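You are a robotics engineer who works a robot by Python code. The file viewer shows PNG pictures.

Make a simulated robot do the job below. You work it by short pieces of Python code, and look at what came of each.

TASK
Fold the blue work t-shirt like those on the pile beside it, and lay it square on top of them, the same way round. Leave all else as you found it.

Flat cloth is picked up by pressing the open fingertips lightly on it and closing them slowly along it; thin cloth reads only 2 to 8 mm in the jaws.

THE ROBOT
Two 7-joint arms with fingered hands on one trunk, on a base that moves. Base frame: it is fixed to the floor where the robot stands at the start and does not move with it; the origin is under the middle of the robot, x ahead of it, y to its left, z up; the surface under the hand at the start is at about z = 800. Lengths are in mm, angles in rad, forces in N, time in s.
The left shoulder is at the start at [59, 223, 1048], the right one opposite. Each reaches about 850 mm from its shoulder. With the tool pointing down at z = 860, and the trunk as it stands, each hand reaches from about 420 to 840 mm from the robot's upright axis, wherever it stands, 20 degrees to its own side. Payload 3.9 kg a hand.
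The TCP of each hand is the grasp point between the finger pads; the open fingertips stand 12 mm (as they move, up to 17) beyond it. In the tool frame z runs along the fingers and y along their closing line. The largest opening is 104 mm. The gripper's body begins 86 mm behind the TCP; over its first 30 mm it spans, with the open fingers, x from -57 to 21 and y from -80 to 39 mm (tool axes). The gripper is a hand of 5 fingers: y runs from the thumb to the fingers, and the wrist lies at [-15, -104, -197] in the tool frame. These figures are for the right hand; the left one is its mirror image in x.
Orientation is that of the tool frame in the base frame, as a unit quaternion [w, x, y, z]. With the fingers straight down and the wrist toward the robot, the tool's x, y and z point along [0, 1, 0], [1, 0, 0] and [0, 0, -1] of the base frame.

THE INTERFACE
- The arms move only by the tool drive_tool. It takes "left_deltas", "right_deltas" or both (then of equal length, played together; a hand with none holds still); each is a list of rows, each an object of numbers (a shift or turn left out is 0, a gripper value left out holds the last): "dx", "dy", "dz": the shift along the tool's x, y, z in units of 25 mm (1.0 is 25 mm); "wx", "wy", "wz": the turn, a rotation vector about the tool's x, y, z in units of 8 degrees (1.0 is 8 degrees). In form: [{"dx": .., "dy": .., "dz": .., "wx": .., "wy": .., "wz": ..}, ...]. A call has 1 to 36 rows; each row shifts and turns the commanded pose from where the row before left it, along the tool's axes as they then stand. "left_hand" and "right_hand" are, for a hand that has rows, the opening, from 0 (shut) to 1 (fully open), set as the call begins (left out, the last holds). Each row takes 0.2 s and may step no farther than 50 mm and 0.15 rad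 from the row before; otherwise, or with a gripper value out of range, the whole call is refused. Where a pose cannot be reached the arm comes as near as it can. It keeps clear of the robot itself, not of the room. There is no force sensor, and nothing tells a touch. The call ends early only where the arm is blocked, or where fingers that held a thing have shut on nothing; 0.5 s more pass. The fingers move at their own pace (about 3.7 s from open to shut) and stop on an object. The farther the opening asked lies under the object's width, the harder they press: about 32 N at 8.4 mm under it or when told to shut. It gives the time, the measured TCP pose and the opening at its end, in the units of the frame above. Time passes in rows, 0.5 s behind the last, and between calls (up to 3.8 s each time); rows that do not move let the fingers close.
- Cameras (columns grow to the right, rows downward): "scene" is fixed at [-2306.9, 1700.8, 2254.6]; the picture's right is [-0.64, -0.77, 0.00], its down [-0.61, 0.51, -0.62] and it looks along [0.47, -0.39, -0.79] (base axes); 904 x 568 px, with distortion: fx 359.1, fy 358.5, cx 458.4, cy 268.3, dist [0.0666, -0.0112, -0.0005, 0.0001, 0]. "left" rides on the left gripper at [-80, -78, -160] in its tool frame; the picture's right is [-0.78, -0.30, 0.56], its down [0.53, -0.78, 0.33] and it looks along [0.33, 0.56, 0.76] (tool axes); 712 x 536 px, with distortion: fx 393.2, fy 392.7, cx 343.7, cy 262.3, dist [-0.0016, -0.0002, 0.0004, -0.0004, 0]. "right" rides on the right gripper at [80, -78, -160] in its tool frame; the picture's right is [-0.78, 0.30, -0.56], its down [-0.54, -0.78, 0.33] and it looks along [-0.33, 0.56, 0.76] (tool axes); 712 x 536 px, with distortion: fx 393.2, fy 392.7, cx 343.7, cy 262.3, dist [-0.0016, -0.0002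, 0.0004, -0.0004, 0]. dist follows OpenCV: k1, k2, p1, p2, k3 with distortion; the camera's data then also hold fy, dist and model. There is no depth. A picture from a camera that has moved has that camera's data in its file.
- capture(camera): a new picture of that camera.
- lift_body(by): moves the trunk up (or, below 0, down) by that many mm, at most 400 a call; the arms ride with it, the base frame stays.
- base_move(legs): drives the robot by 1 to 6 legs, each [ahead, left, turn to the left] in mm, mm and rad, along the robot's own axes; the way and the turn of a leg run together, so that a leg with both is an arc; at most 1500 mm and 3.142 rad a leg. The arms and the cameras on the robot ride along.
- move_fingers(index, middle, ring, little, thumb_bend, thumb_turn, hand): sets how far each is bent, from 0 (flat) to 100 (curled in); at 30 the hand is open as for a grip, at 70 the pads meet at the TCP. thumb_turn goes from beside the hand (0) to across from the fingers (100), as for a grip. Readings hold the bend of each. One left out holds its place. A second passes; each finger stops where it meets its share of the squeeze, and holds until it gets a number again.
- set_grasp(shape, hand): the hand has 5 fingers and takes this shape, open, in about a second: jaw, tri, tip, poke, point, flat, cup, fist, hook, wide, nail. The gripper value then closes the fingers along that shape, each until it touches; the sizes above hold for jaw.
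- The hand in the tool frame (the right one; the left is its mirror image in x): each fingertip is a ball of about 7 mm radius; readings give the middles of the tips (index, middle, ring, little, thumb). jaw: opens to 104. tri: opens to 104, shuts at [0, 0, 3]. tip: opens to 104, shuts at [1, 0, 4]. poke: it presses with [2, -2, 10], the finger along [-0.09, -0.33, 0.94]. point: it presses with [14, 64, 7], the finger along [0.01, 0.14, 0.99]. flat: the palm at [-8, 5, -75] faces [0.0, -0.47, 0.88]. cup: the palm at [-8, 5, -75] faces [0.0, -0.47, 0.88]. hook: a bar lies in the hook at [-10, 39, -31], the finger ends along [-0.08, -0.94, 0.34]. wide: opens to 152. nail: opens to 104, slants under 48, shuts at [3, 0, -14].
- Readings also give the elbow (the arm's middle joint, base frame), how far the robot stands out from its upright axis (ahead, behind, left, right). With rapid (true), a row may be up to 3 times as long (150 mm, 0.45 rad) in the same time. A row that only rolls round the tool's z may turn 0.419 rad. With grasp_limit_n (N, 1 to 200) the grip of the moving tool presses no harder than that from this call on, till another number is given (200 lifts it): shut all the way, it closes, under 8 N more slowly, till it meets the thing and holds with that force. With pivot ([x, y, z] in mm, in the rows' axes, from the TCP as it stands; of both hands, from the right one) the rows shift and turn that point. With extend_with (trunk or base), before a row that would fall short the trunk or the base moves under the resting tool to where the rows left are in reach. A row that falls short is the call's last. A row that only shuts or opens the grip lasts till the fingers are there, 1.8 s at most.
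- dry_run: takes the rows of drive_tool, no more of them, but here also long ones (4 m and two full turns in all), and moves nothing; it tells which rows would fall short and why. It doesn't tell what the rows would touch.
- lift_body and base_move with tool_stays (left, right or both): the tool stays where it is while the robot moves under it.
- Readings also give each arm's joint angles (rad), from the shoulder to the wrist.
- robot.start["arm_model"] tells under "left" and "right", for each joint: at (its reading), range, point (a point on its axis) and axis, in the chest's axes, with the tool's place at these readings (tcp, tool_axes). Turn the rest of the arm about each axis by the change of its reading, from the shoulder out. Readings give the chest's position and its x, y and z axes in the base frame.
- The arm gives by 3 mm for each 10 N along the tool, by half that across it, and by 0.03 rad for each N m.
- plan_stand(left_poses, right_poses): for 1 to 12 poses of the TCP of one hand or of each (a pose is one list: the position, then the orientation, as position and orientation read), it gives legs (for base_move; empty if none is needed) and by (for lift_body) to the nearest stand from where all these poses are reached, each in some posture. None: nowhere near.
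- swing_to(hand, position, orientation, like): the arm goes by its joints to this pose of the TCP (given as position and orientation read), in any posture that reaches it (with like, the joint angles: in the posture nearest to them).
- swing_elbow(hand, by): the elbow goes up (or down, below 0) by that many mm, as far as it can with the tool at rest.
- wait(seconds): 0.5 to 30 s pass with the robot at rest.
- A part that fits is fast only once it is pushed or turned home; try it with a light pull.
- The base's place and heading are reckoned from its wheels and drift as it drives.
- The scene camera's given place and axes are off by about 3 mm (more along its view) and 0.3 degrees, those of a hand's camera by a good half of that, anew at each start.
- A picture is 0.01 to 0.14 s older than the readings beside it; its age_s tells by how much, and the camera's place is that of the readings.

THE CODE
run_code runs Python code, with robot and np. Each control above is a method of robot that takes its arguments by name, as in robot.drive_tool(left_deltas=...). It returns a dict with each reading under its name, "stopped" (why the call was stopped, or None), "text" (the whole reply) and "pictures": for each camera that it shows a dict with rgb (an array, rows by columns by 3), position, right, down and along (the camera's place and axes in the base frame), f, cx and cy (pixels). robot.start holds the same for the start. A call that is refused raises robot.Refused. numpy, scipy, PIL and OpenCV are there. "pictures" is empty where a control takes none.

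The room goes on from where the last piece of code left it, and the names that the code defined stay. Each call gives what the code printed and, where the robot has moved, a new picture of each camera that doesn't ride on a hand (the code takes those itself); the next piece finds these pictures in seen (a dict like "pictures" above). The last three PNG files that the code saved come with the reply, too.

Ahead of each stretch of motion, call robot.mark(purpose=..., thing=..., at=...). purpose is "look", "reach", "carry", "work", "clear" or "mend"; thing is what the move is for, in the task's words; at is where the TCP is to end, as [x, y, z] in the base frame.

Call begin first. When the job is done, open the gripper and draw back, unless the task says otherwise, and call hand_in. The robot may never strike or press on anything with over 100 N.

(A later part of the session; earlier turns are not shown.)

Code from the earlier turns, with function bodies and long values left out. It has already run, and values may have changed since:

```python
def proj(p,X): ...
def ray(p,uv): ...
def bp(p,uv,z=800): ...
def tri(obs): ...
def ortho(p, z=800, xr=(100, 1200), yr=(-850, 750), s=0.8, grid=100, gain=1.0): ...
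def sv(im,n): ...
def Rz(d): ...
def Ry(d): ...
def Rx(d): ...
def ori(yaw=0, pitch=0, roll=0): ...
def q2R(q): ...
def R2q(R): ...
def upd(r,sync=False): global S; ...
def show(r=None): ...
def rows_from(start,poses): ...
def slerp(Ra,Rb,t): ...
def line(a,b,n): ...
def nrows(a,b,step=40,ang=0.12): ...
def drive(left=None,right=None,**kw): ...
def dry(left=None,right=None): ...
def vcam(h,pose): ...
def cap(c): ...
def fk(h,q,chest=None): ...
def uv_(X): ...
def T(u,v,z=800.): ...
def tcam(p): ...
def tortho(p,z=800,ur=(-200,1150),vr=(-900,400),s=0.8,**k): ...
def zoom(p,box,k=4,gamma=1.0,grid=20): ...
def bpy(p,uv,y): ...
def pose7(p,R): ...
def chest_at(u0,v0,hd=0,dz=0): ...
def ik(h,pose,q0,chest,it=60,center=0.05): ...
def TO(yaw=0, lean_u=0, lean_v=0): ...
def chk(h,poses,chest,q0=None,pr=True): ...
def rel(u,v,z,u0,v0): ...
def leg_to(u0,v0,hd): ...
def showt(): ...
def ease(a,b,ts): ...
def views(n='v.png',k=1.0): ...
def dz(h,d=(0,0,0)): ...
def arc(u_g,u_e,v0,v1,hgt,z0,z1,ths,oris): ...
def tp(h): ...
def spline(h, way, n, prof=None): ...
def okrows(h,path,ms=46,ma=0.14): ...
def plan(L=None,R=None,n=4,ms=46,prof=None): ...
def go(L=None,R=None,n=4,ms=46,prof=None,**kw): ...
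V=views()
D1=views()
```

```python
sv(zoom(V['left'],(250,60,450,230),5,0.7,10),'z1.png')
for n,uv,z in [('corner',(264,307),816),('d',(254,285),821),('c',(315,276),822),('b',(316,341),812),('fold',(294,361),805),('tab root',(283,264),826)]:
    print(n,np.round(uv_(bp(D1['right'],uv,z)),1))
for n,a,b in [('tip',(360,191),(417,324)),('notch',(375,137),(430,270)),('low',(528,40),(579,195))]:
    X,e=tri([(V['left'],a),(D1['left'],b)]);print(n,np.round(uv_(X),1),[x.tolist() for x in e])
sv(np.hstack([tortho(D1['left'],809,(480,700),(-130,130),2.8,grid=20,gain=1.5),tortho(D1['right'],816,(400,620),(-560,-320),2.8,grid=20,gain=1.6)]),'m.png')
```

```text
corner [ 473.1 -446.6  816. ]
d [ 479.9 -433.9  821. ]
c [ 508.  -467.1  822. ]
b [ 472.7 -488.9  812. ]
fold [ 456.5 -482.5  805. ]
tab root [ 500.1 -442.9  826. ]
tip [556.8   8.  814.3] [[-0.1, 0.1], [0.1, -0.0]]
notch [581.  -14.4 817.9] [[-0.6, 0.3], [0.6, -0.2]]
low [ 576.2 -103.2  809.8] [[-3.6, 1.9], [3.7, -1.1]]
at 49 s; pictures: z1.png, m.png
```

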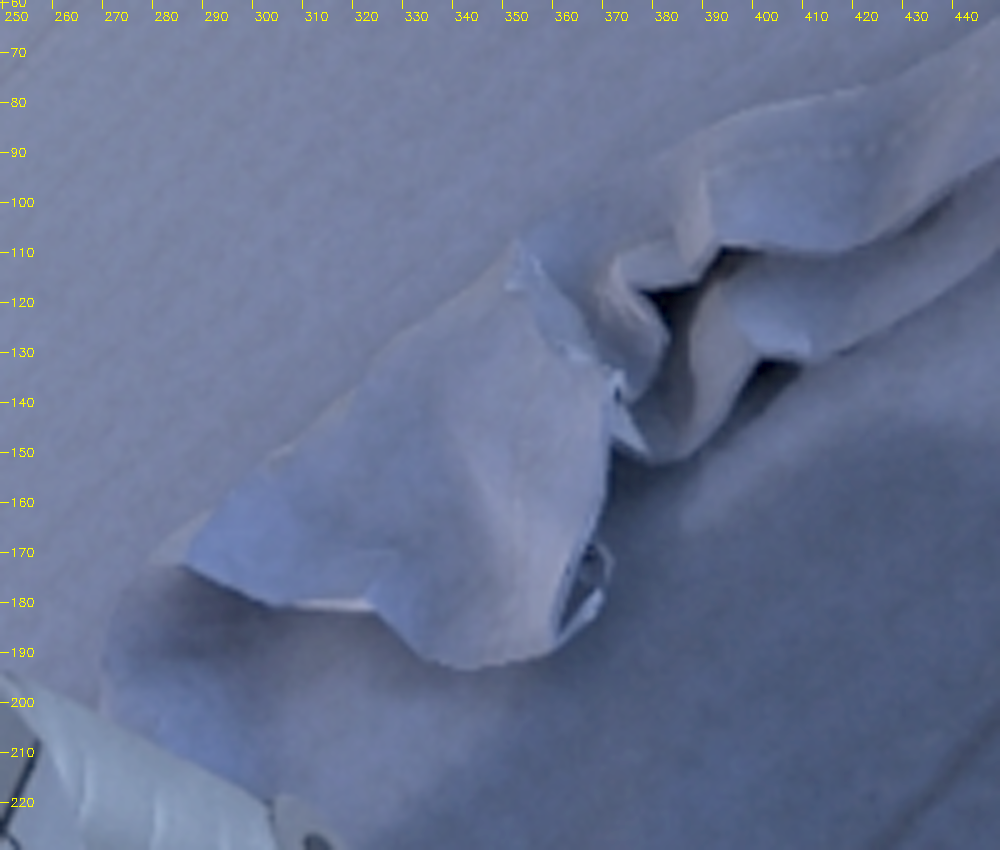

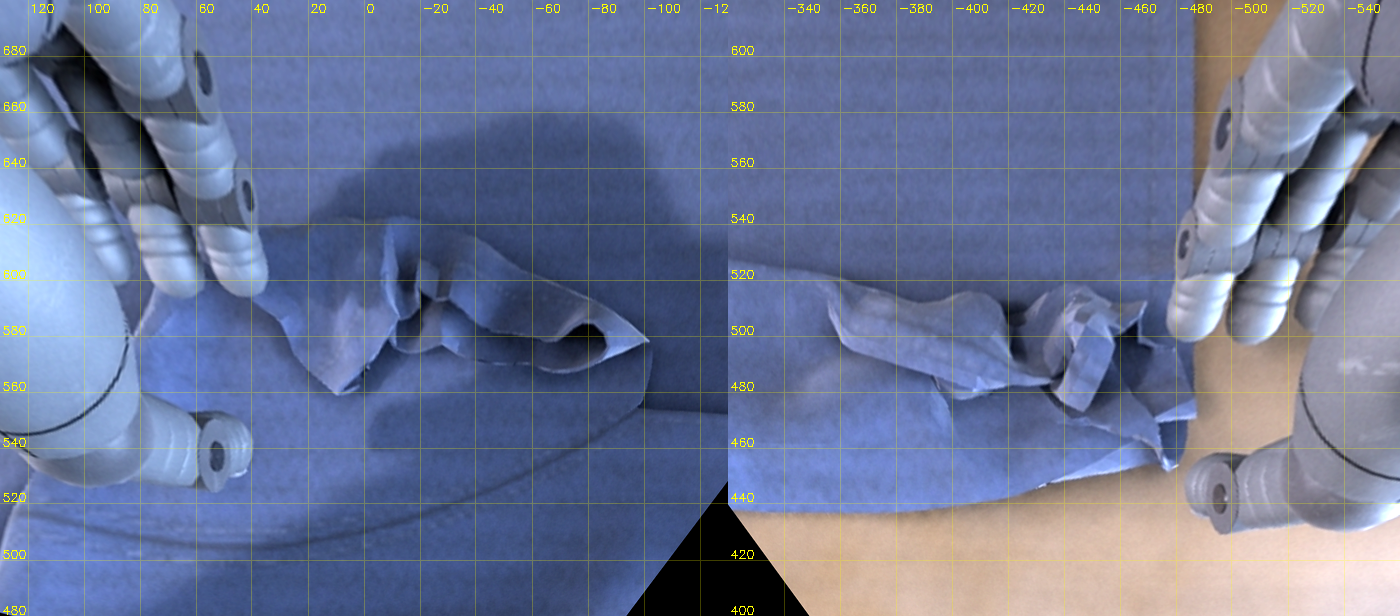

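```python
robot.mark(purpose='mend',thing='curled sleeve tip and hem corner of the blue t-shirt',at=T(568,8,817).tolist())
r=go([(565,10,832,TO(0,2)),(568,8,816.5,TO(0,2))],[(478,-446,845,TO(0,10)),(486,-444,821.5,TO(0,12))],6)
V0=views('v0.png')
r=go([(573,8,817.3,TO(0,2))],[(488,-444,822,TO(0,12))],7,left_hand=0,right_hand=0)
V=views()
sv(np.vstack([np.hstack([zoom(W['left'],(280,240,480,420),3.5,0.6),zoom(W['right'],(230,240,430,420),3.5,0.6)]) for W in(V0,V)]),'z1.png')
```

```text
stopped: None t 51.1
left [567.3   8.1 817.8] err [-0.7  0.1  1.3] rot [-0.1 -0.2  0.1] gap 30.7 bend [58.0, 59.0, 58.0, 58.0, 58.0, 100.0] q [ 1.18  0.92 -1.01  2.09  0.74 -1.46  1.02]
    tips [[590.1, 2.3, 814.2], [589.7, 18.1, 815.2], [590.1, 36.1, 818.7], [591.3, 50.1, 830.9], [543.7, 8.4, 813.8]]
right [ 483.9 -444.8  822. ] err [-2.1 -0.8  0.5] rot [-0.1  0.3 -0.1] gap 30.4 bend [58.0, 58.0, 58.0, 58.0, 58.0, 100.0] q [ 2.05  1.22 -2.15  2.46 -2.63  1.14 -1.59]
    tips [[506.8, -439.0, 822.7], [506.4, -455.7, 822.6], [507.2, -473.6, 825.9], [505.6, -486.6, 838.0], [461.5, -445.0, 814.9]]
base [  43. -199.] -0.6 [-173.0, 219.0]
stopped: None t 54.5
left [571.7   8.  818.1] err [-1.3  0.   0.8] rot [-0.1 -0.   0.1] gap 0.0 bend [67.0, 72.0, 72.0, 72.0, 70.0, 100.0] q [ 1.18  0.92 -1.01  2.08  0.74 -1.45  1.01]
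    tips [[576.7, 0.5, 813.2], [569.2, 19.6, 815.4], [572.3, 35.9, 818.7], [573.4, 49.7, 829.9], [571.7, 9.8, 816.1]]
right [ 485.8 -445.   822.1] err [-2.2 -1.   0.1] rot [-0.1  0.3 -0.1] gap 0.0 bend [68.0, 70.0, 72.0, 72.0, 70.0, 100.0] q [ 2.05  1.22 -2.15  2.46 -2.62  1.14 -1.59]
    tips [[491.2, -437.5, 817.5], [490.7, -456.8, 816.2], [486.0, -473.5, 822.4], [485.0, -487.8, 833.9], [476.1, -444.8, 816.2]]
base [  43. -199.] -0.6 [-173.0, 219.0]
at 54 s; pictures: scene, v0.png, v.png, z1.png
```

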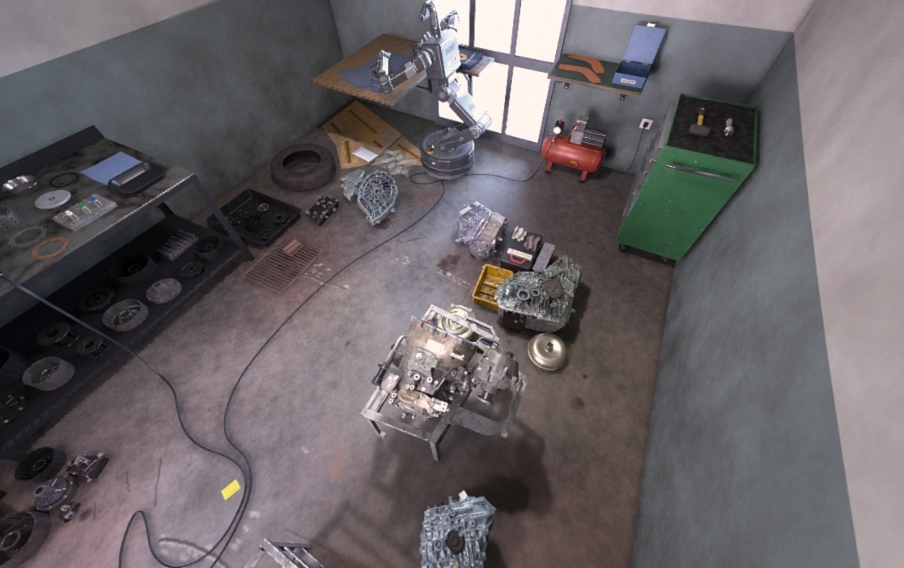

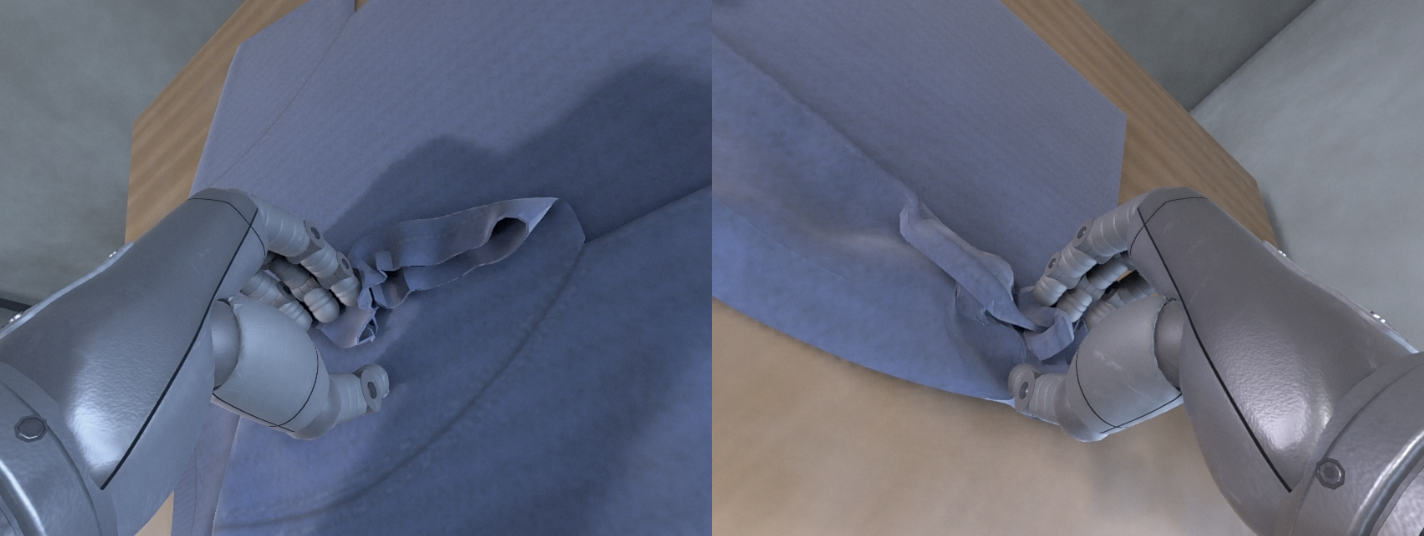

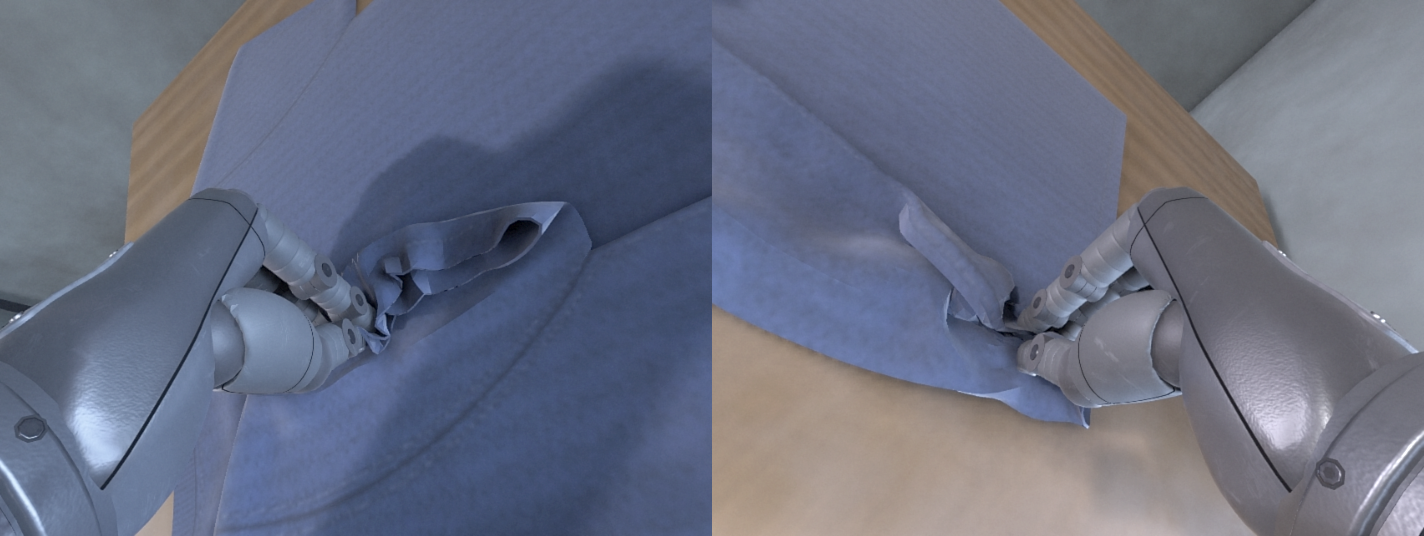

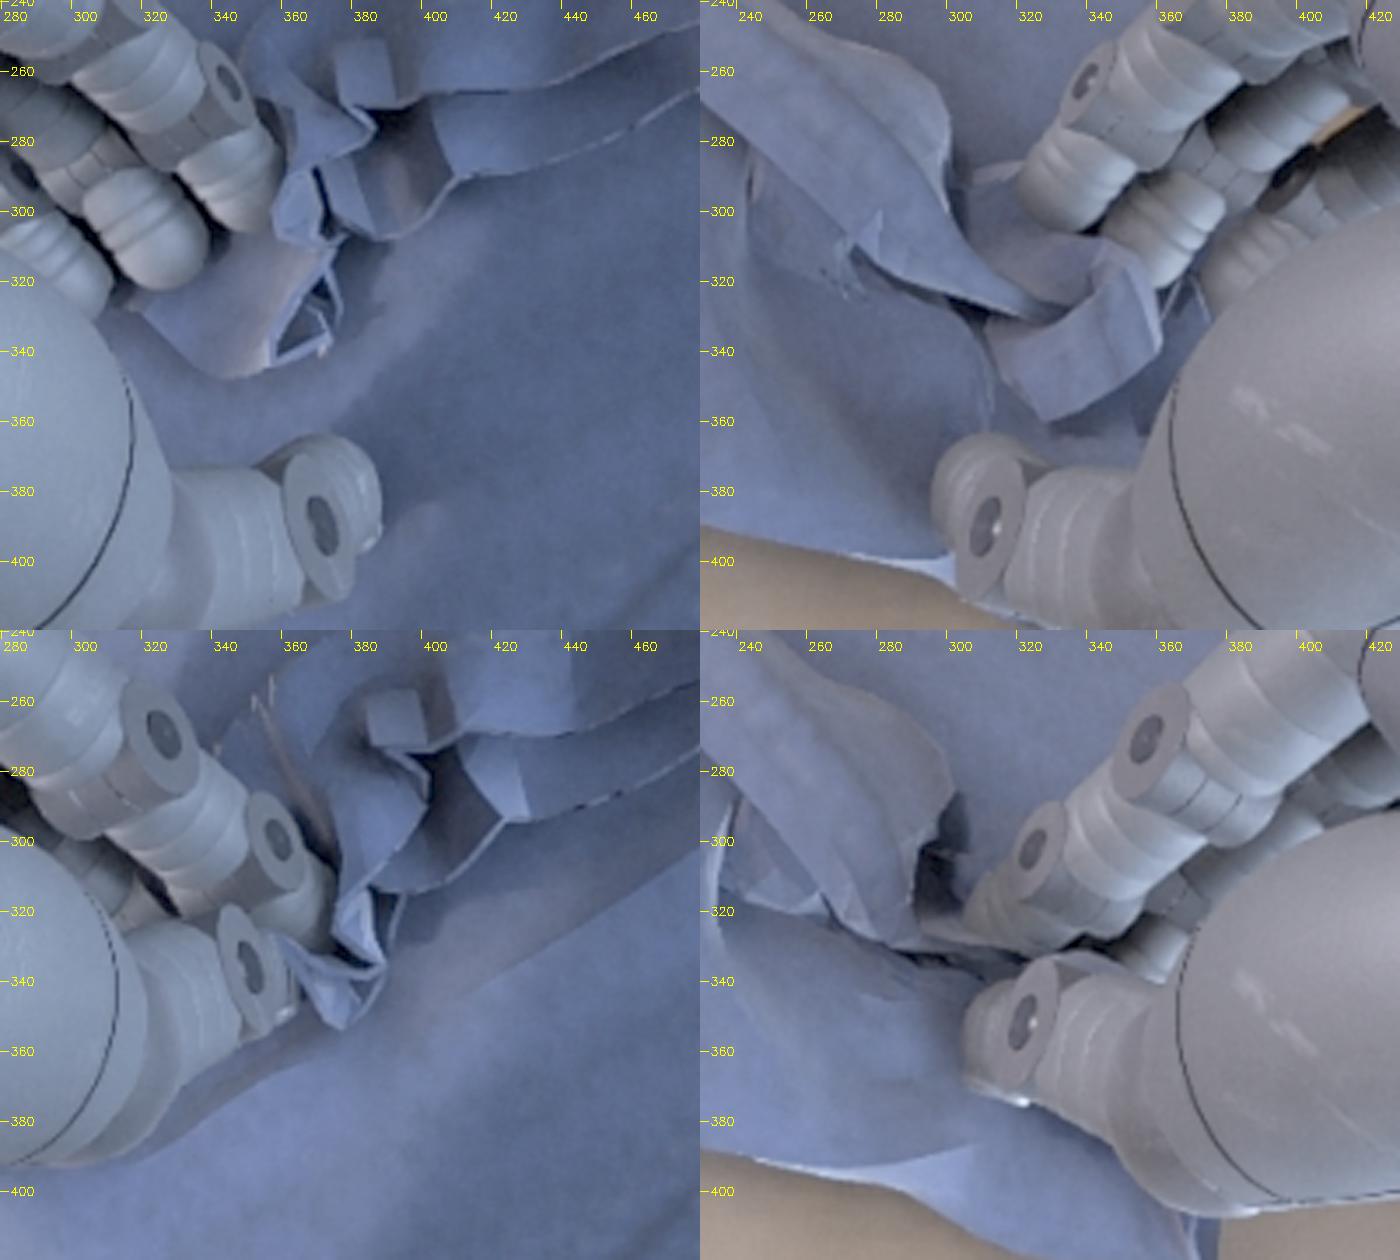

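```python
robot.mark(purpose='mend',thing='curled sleeve tip and hem corner of the blue t-shirt',at=T(625,15,852).tolist())
r=go([(585,9,840,TO(0,0)),(625,15,852,TO(0,-8))],[(490,-448,840,TO(0,6)),(505,-462,850,TO(0,-4))],6)
V=views()
sv(np.hstack([zoom(V['left'],(280,200,560,480),2.5,0.6),zoom(V['right'],(150,200,430,480),2.5,0.6)]),'z1.png')
```

```text
stopped: None t 56.9
left [624.6  15.6 852.2] err [-0.4  0.6  0.2] rot [ 0.1 -0.2  0. ] gap 0.0 bend [70.0, 72.0, 72.0, 72.0, 70.0, 100.0] q [ 1.36  0.76 -0.98  1.73  0.96 -1.57  0.79]
    tips [[626.6, 8.8, 848.1], [623.8, 27.7, 849.1], [625.3, 43.5, 852.7], [628.4, 57.2, 863.6], [632.7, 16.9, 852.5]]
right [ 503. -463.  850.] err [-2. -1. -0.] rot [-0.   0.1 -0.1] gap 0.0 bend [69.0, 70.0, 72.0, 72.0, 70.0, 100.0] q [ 2.21  1.16 -2.08  2.23 -2.01  1.12 -1.97]
    tips [[506.6, -456.3, 845.4], [506.2, -474.8, 842.9], [503.3, -491.5, 850.3], [505.5, -505.8, 861.6], [492.1, -462.8, 847.0]]
base [  43. -199.] -0.6 [-173.0, 219.0]
at 57 s; pictures: scene, v.png, z1.png
```

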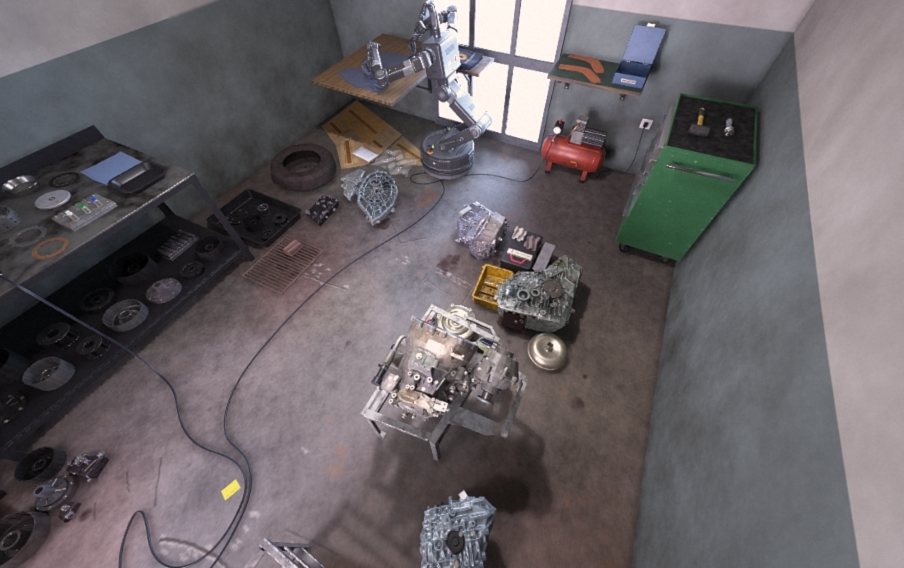

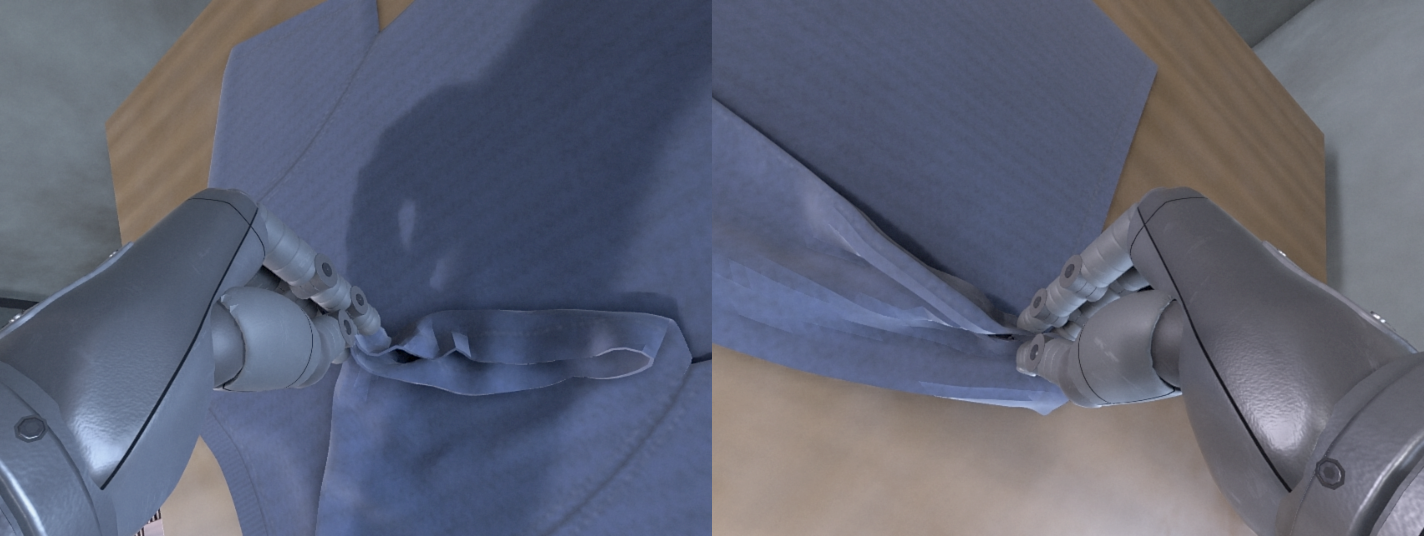

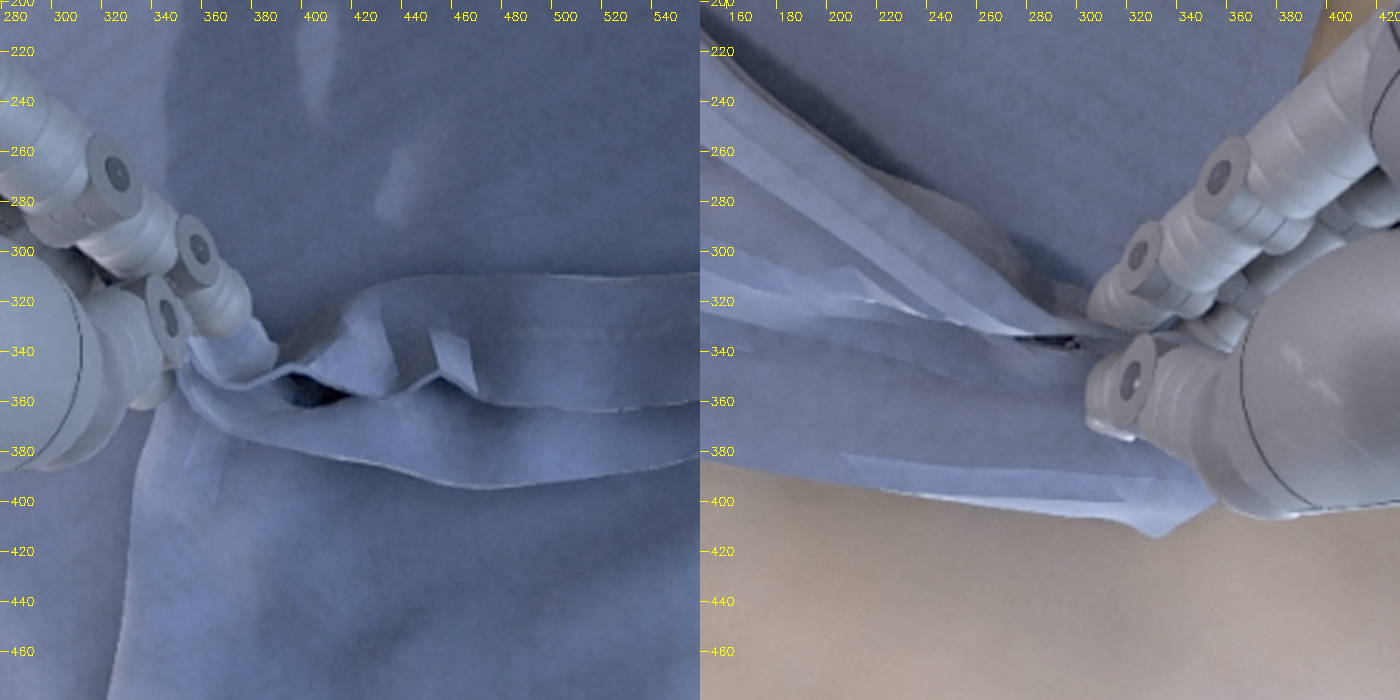

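```python
sv(np.hstack([tortho(V['left'],805,(400,720),(-130,190),2.2,grid=20,gain=1.5),tortho(V['right'],805,(400,720),(-560,-240),2.2,grid=20,gain=1.6)]),'m0.png')
robot.mark(purpose='mend',thing='curled sleeve tip and hem corner of the blue t-shirt',at=T(662,17,822).tolist())
r=go([(648,17,842,TO(0,-16)),(662,17,822,TO(0,-24))],[(520,-465,840,TO(0,-14)),(528,-467,822,TO(0,-24))],6)
V=views()
sv(np.hstack([tortho(V['left'],805,(400,720),(-130,190),2.2,grid=20,gain=1.5),tortho(V['right'],805,(400,720),(-560,-240),2.2,grid=20,gain=1.6)]),'m.png')
```

```text
stopped: None t 58.8
left [661.8  17.1 822.3] err [-0.2  0.1  0.3] rot [-0.1  0.1 -0.1] gap 0.0 bend [71.0, 72.0, 72.0, 72.0, 71.0, 100.0] q [ 1.44  0.55 -1.02  1.22  1.07 -1.64  0.55]
    tips [[659.8, 10.0, 820.0], [660.8, 29.3, 819.6], [662.6, 45.0, 822.6], [668.7, 58.7, 832.1], [672.2, 18.8, 821.6]]
right [ 525.5 -467.8  821.9] err [-2.5 -0.8 -0.1] rot [ 0.2 -0.  -0.1] gap 0.0 bend [69.0, 70.0, 72.0, 72.0, 70.0, 100.0] q [ 2.13  0.95 -2.09  1.85 -1.59  1.17 -2.27]
    tips [[526.5, -460.4, 816.9], [526.1, -479.6, 814.1], [525.8, -496.3, 822.0], [531.8, -510.7, 831.9], [514.2, -467.6, 822.8]]
base [  43. -199.] -0.6 [-173.0, 219.0]
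at 59 s; pictures: scene, m0.png, v.png, m.png
```

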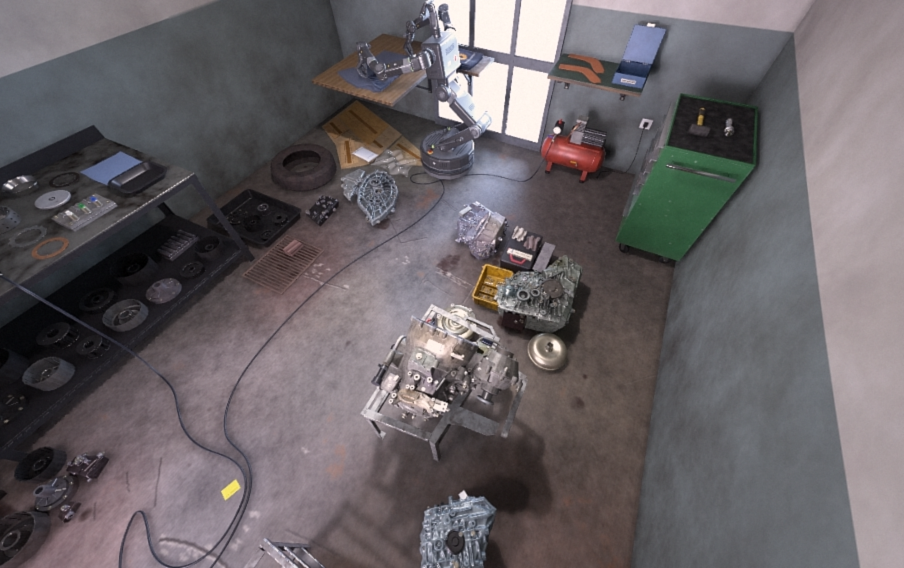

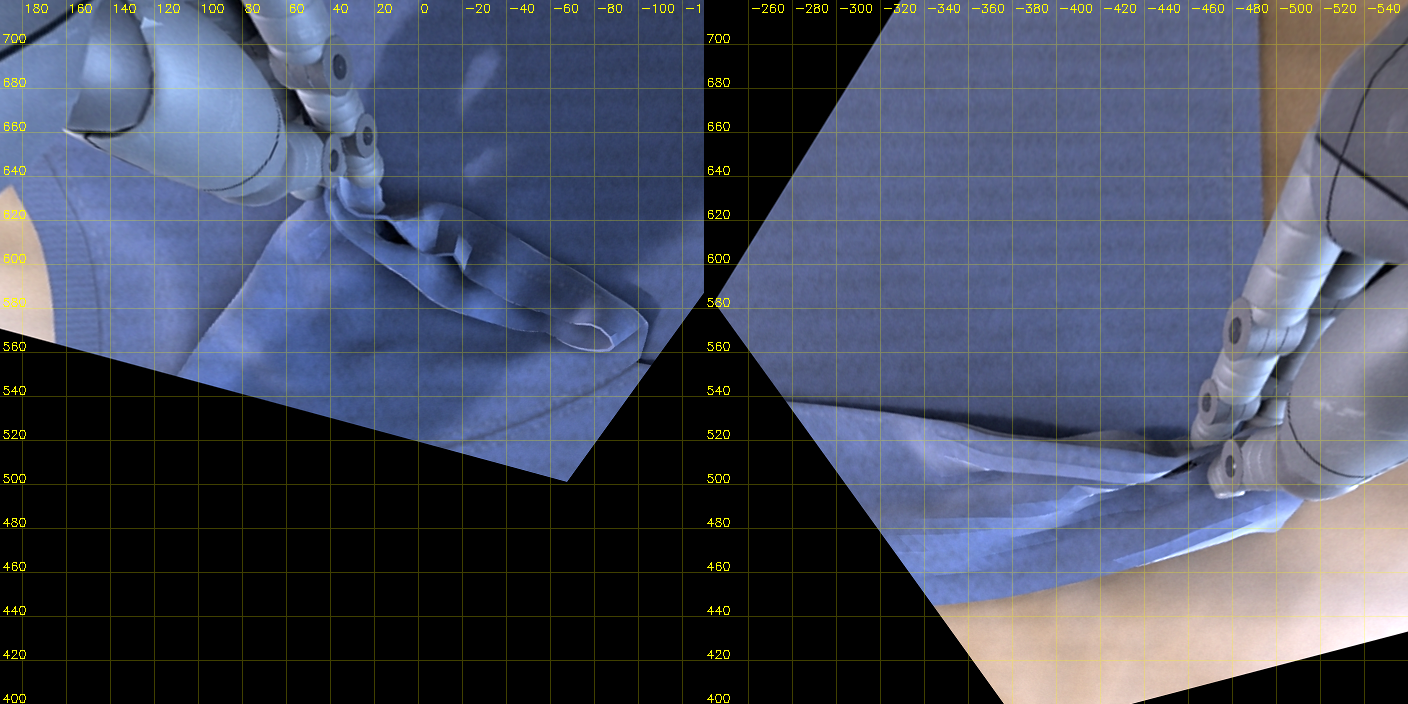

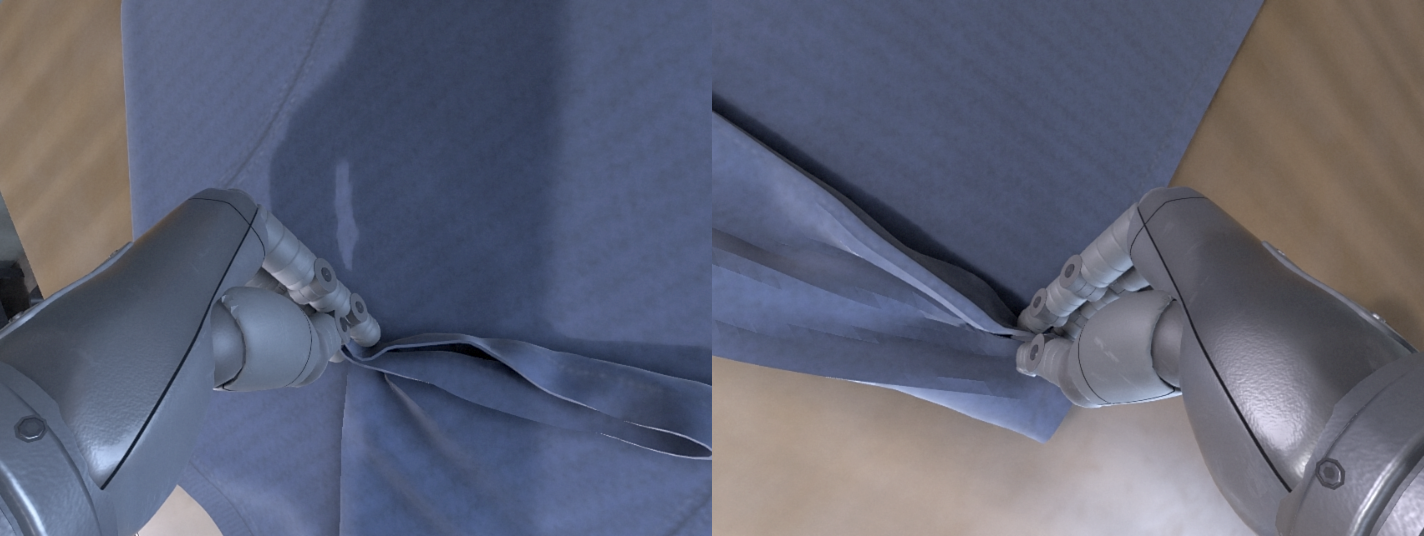

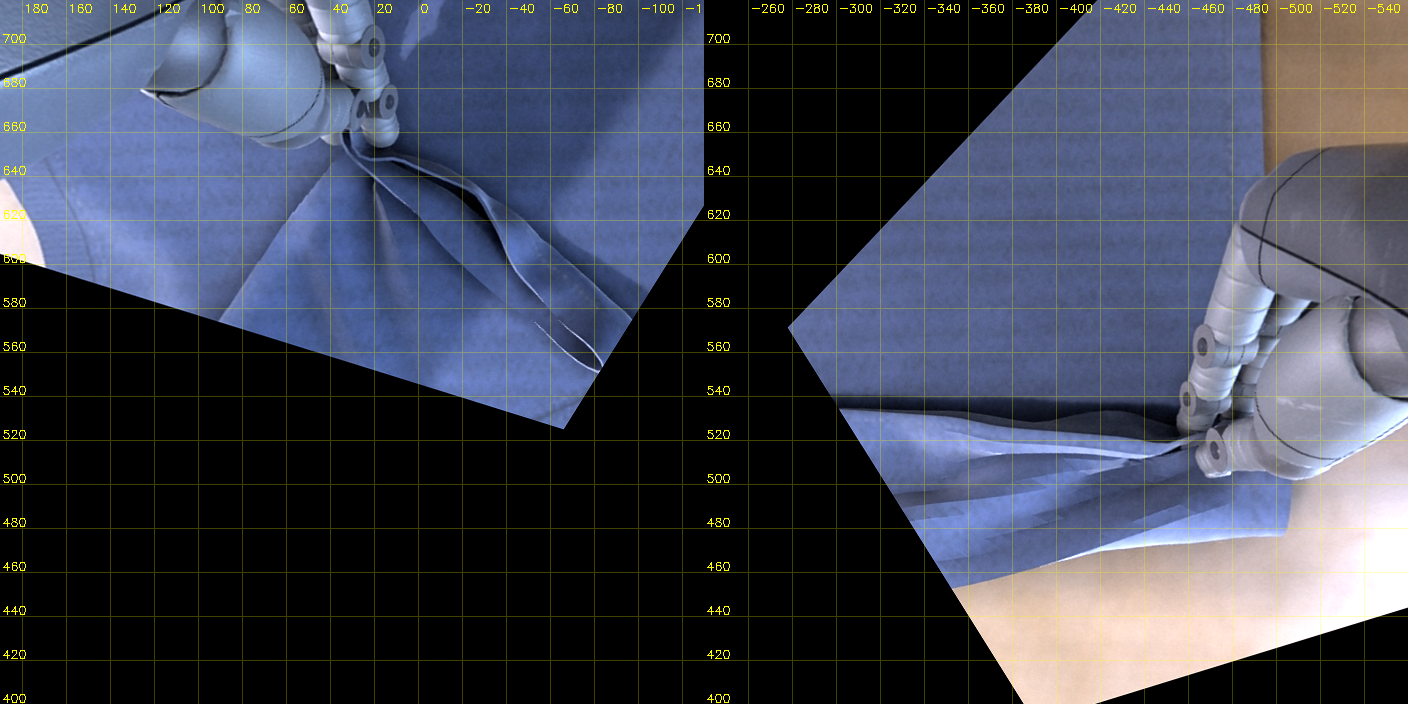

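```python
robot.mark(purpose='clear',thing='sleeve tip and hem corner of the blue t-shirt',at=T(690,17,850).tolist())
r=go([(664,17,822,TO(0,-24)),(680,17,822,TO(0,-24)),(695,17,826,TO(0,-22)),(700,17,860,TO(0,-15))],[(528,-467,822,TO(0,-24)),(535,-467,822,TO(0,-24)),(545,-467,826,TO(0,-22)),(545,-475,865,TO(0,-15))],12,left_hand=0.35,right_hand=0.35)
V=views()
sv(np.hstack([tortho(V['left'],805,(400,720),(-130,190),2.2,grid=20,gain=1.5),tortho(V['right'],805,(400,720),(-560,-240),2.2,grid=20,gain=1.6)]),'m.png')
```

```text
stopped: None t 63.5
left [699.7  17.3 860.6] err [-0.3  0.3  0.6] rot [ 0.1  0.2 -0.1] gap 36.9 bend [56.0, 56.0, 56.0, 56.0, 56.0, 100.0] q [ 1.52  0.54 -1.03  1.2   1.02 -1.56  0.53]
    tips [[722.9, 11.2, 850.6], [722.6, 28.3, 850.9], [723.0, 44.1, 854.5], [729.3, 60.1, 865.5], [674.8, 17.3, 863.8]]
right [ 543.  -476.   864.6] err [-2.  -1.  -0.4] rot [ 0.3  0.1 -0.1] gap 36.9 bend [56.0, 56.0, 56.0, 56.0, 55.0, 100.0] q [ 2.23  1.01 -2.08  1.91 -1.66  1.15 -2.25]
    tips [[565.9, -470.0, 854.5], [565.8, -487.9, 855.0], [567.4, -503.9, 857.9], [573.2, -518.6, 869.0], [517.7, -475.9, 868.0]]
base [  43. -199.] -0.6 [-173.0, 219.0]
at 64 s; pictures: scene, v.png, m.png
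```

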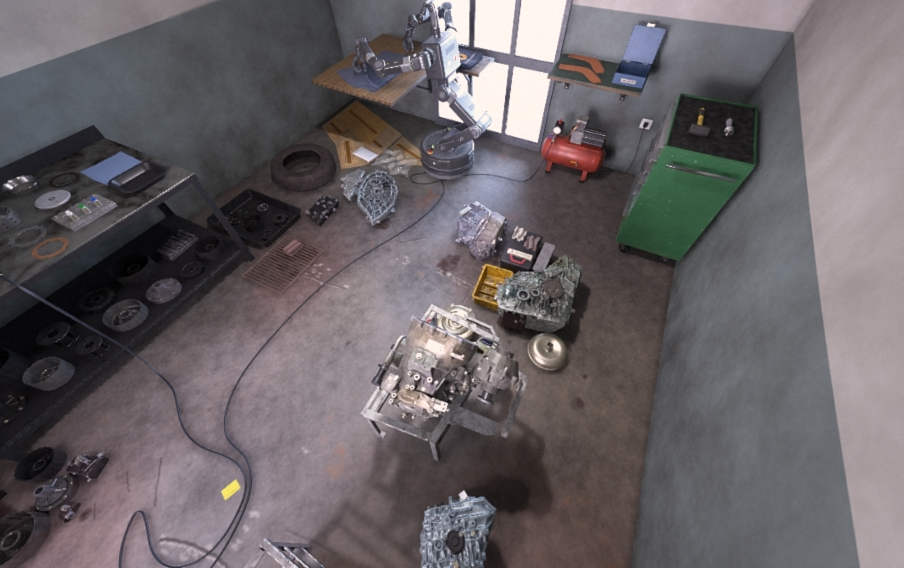

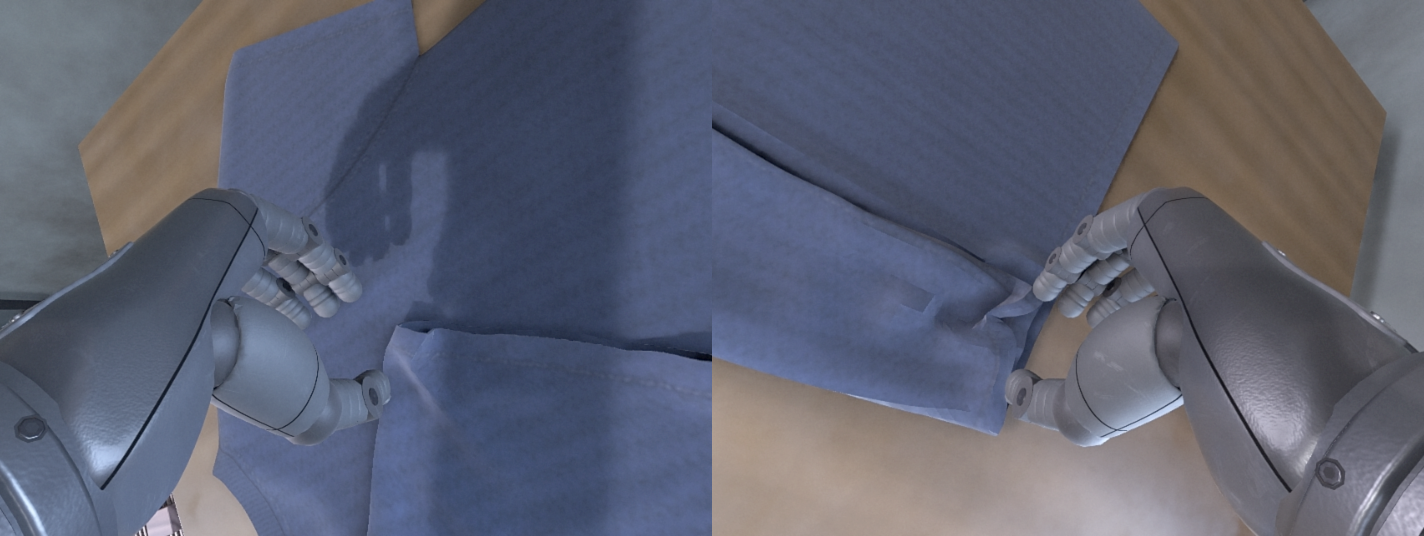

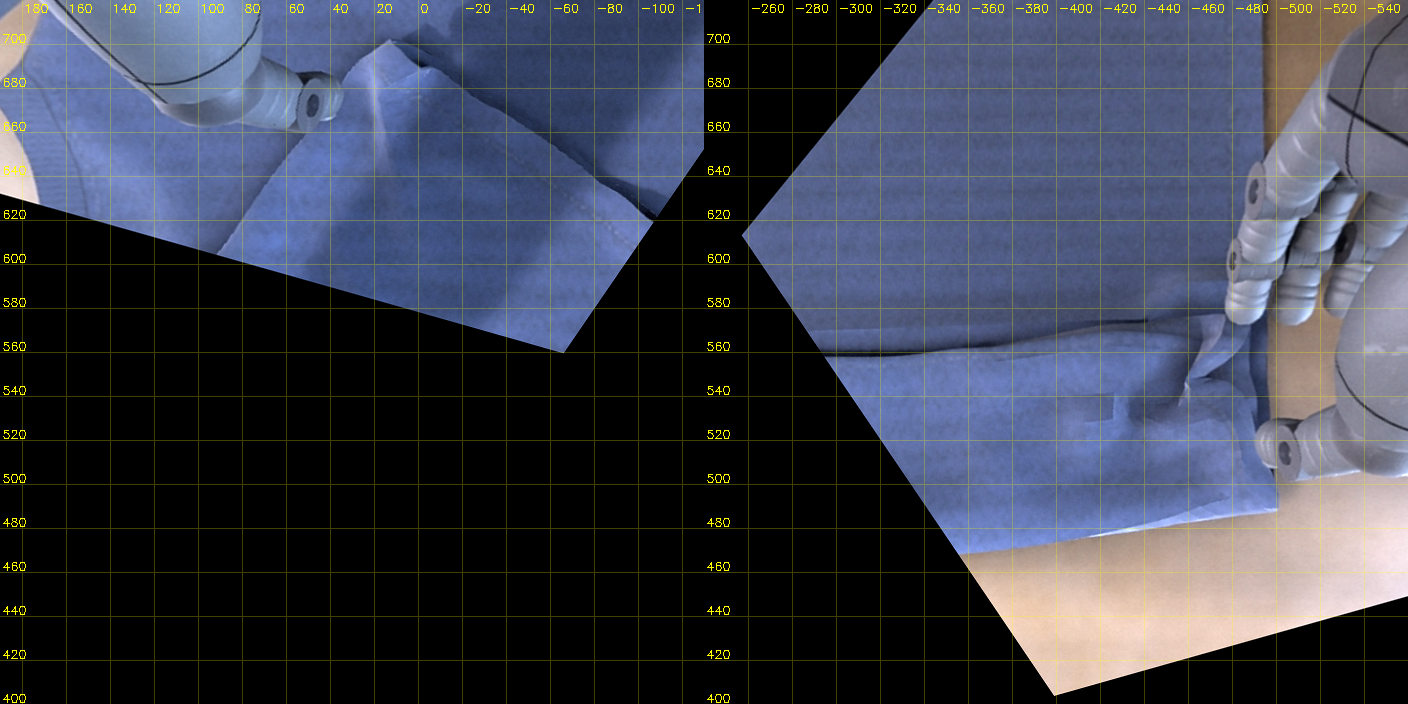

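```python
robot.mark(purpose='mend',thing='hem end of the near fold of the blue t-shirt',at=T(482,-450,813).tolist())
r=go([(670,40,910,TO(0,-8)),(620,70,955,TO(0,-2)),(570,90,980,TO(0,0))],[(530,-458,845,TO(0,-5)),(522,-450,820,TO(0,1)),(522,-450,814,TO(0,1))],8,right_hand=0.3)
V0=views('v0.png')
r=go(None,[(482,-450,813.6,TO(0,1))],5)
V=views()
sv(np.vstack([tortho(V[c],803,(400,1030),(-620,300),1.3,grid=50,gain=1.4) for c in V]),'m.png')
```

```text
stopped: None t 65.8
left [568.9  90.9 980.5] err [-1.1  0.9  0.5] rot [-0.3  0.   0.1] gap 36.9 bend [56.0, 56.0, 56.0, 56.0, 56.0, 100.0] q [ 1.5   1.03 -0.82  1.94  1.17 -1.67  0.74]
    tips [[594.0, 84.8, 976.9], [593.6, 101.9, 977.0], [593.0, 117.7, 980.4], [596.2, 133.9, 992.7], [544.0, 90.8, 977.2]]
right [ 520.6 -450.8  816. ] err [-1.4 -0.8  2. ] rot [ 0.2  0.1 -0.2] gap 32.0 bend [59.0, 58.0, 58.0, 58.0, 58.0, 100.0] q [ 2.12  1.1  -2.15  2.22 -2.26  1.03 -1.79]
    tips [[542.6, -444.0, 813.3], [543.1, -462.0, 812.6], [543.9, -478.6, 816.0], [545.2, -494.4, 829.0], [496.9, -450.6, 813.0]]
base [  43. -199.] -0.6 [-173.0, 219.0]
stopped: None t 67.2
left [568.9  90.9 980.7] err [-1.1  0.9  0.7] rot [-0.3  0.   0.1] gap 36.9 bend [56.0, 56.0, 56.0, 56.0, 56.0, 100.0] q [ 1.5   1.03 -0.82  1.94  1.17 -1.67  0.74]
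    tips [[593.9, 84.8, 977.1], [593.5, 101.9, 977.2], [592.9, 117.8, 980.6], [596.1, 133.9, 992.9], [543.9, 90.8, 977.4]]
right [ 481.4 -450.   816. ] err [-0.6 -0.   2.4] rot [ 0.2 -0.2 -0.1] gap 30.9 bend [58.0, 58.0, 58.0, 58.0, 59.0, 100.0] q [ 2.12  1.18 -2.15  2.37 -2.32  1.1  -1.75]
    tips [[504.3, -444.5, 812.2], [504.2, -461.5, 812.5], [504.8, -477.7, 816.2], [506.0, -493.5, 829.1], [459.3, -449.6, 811.7]]
base [  43. -199.] -0.6 [-173.0, 219.0]
at 67 s; pictures: scene, v0.png, v.png, m.png
```

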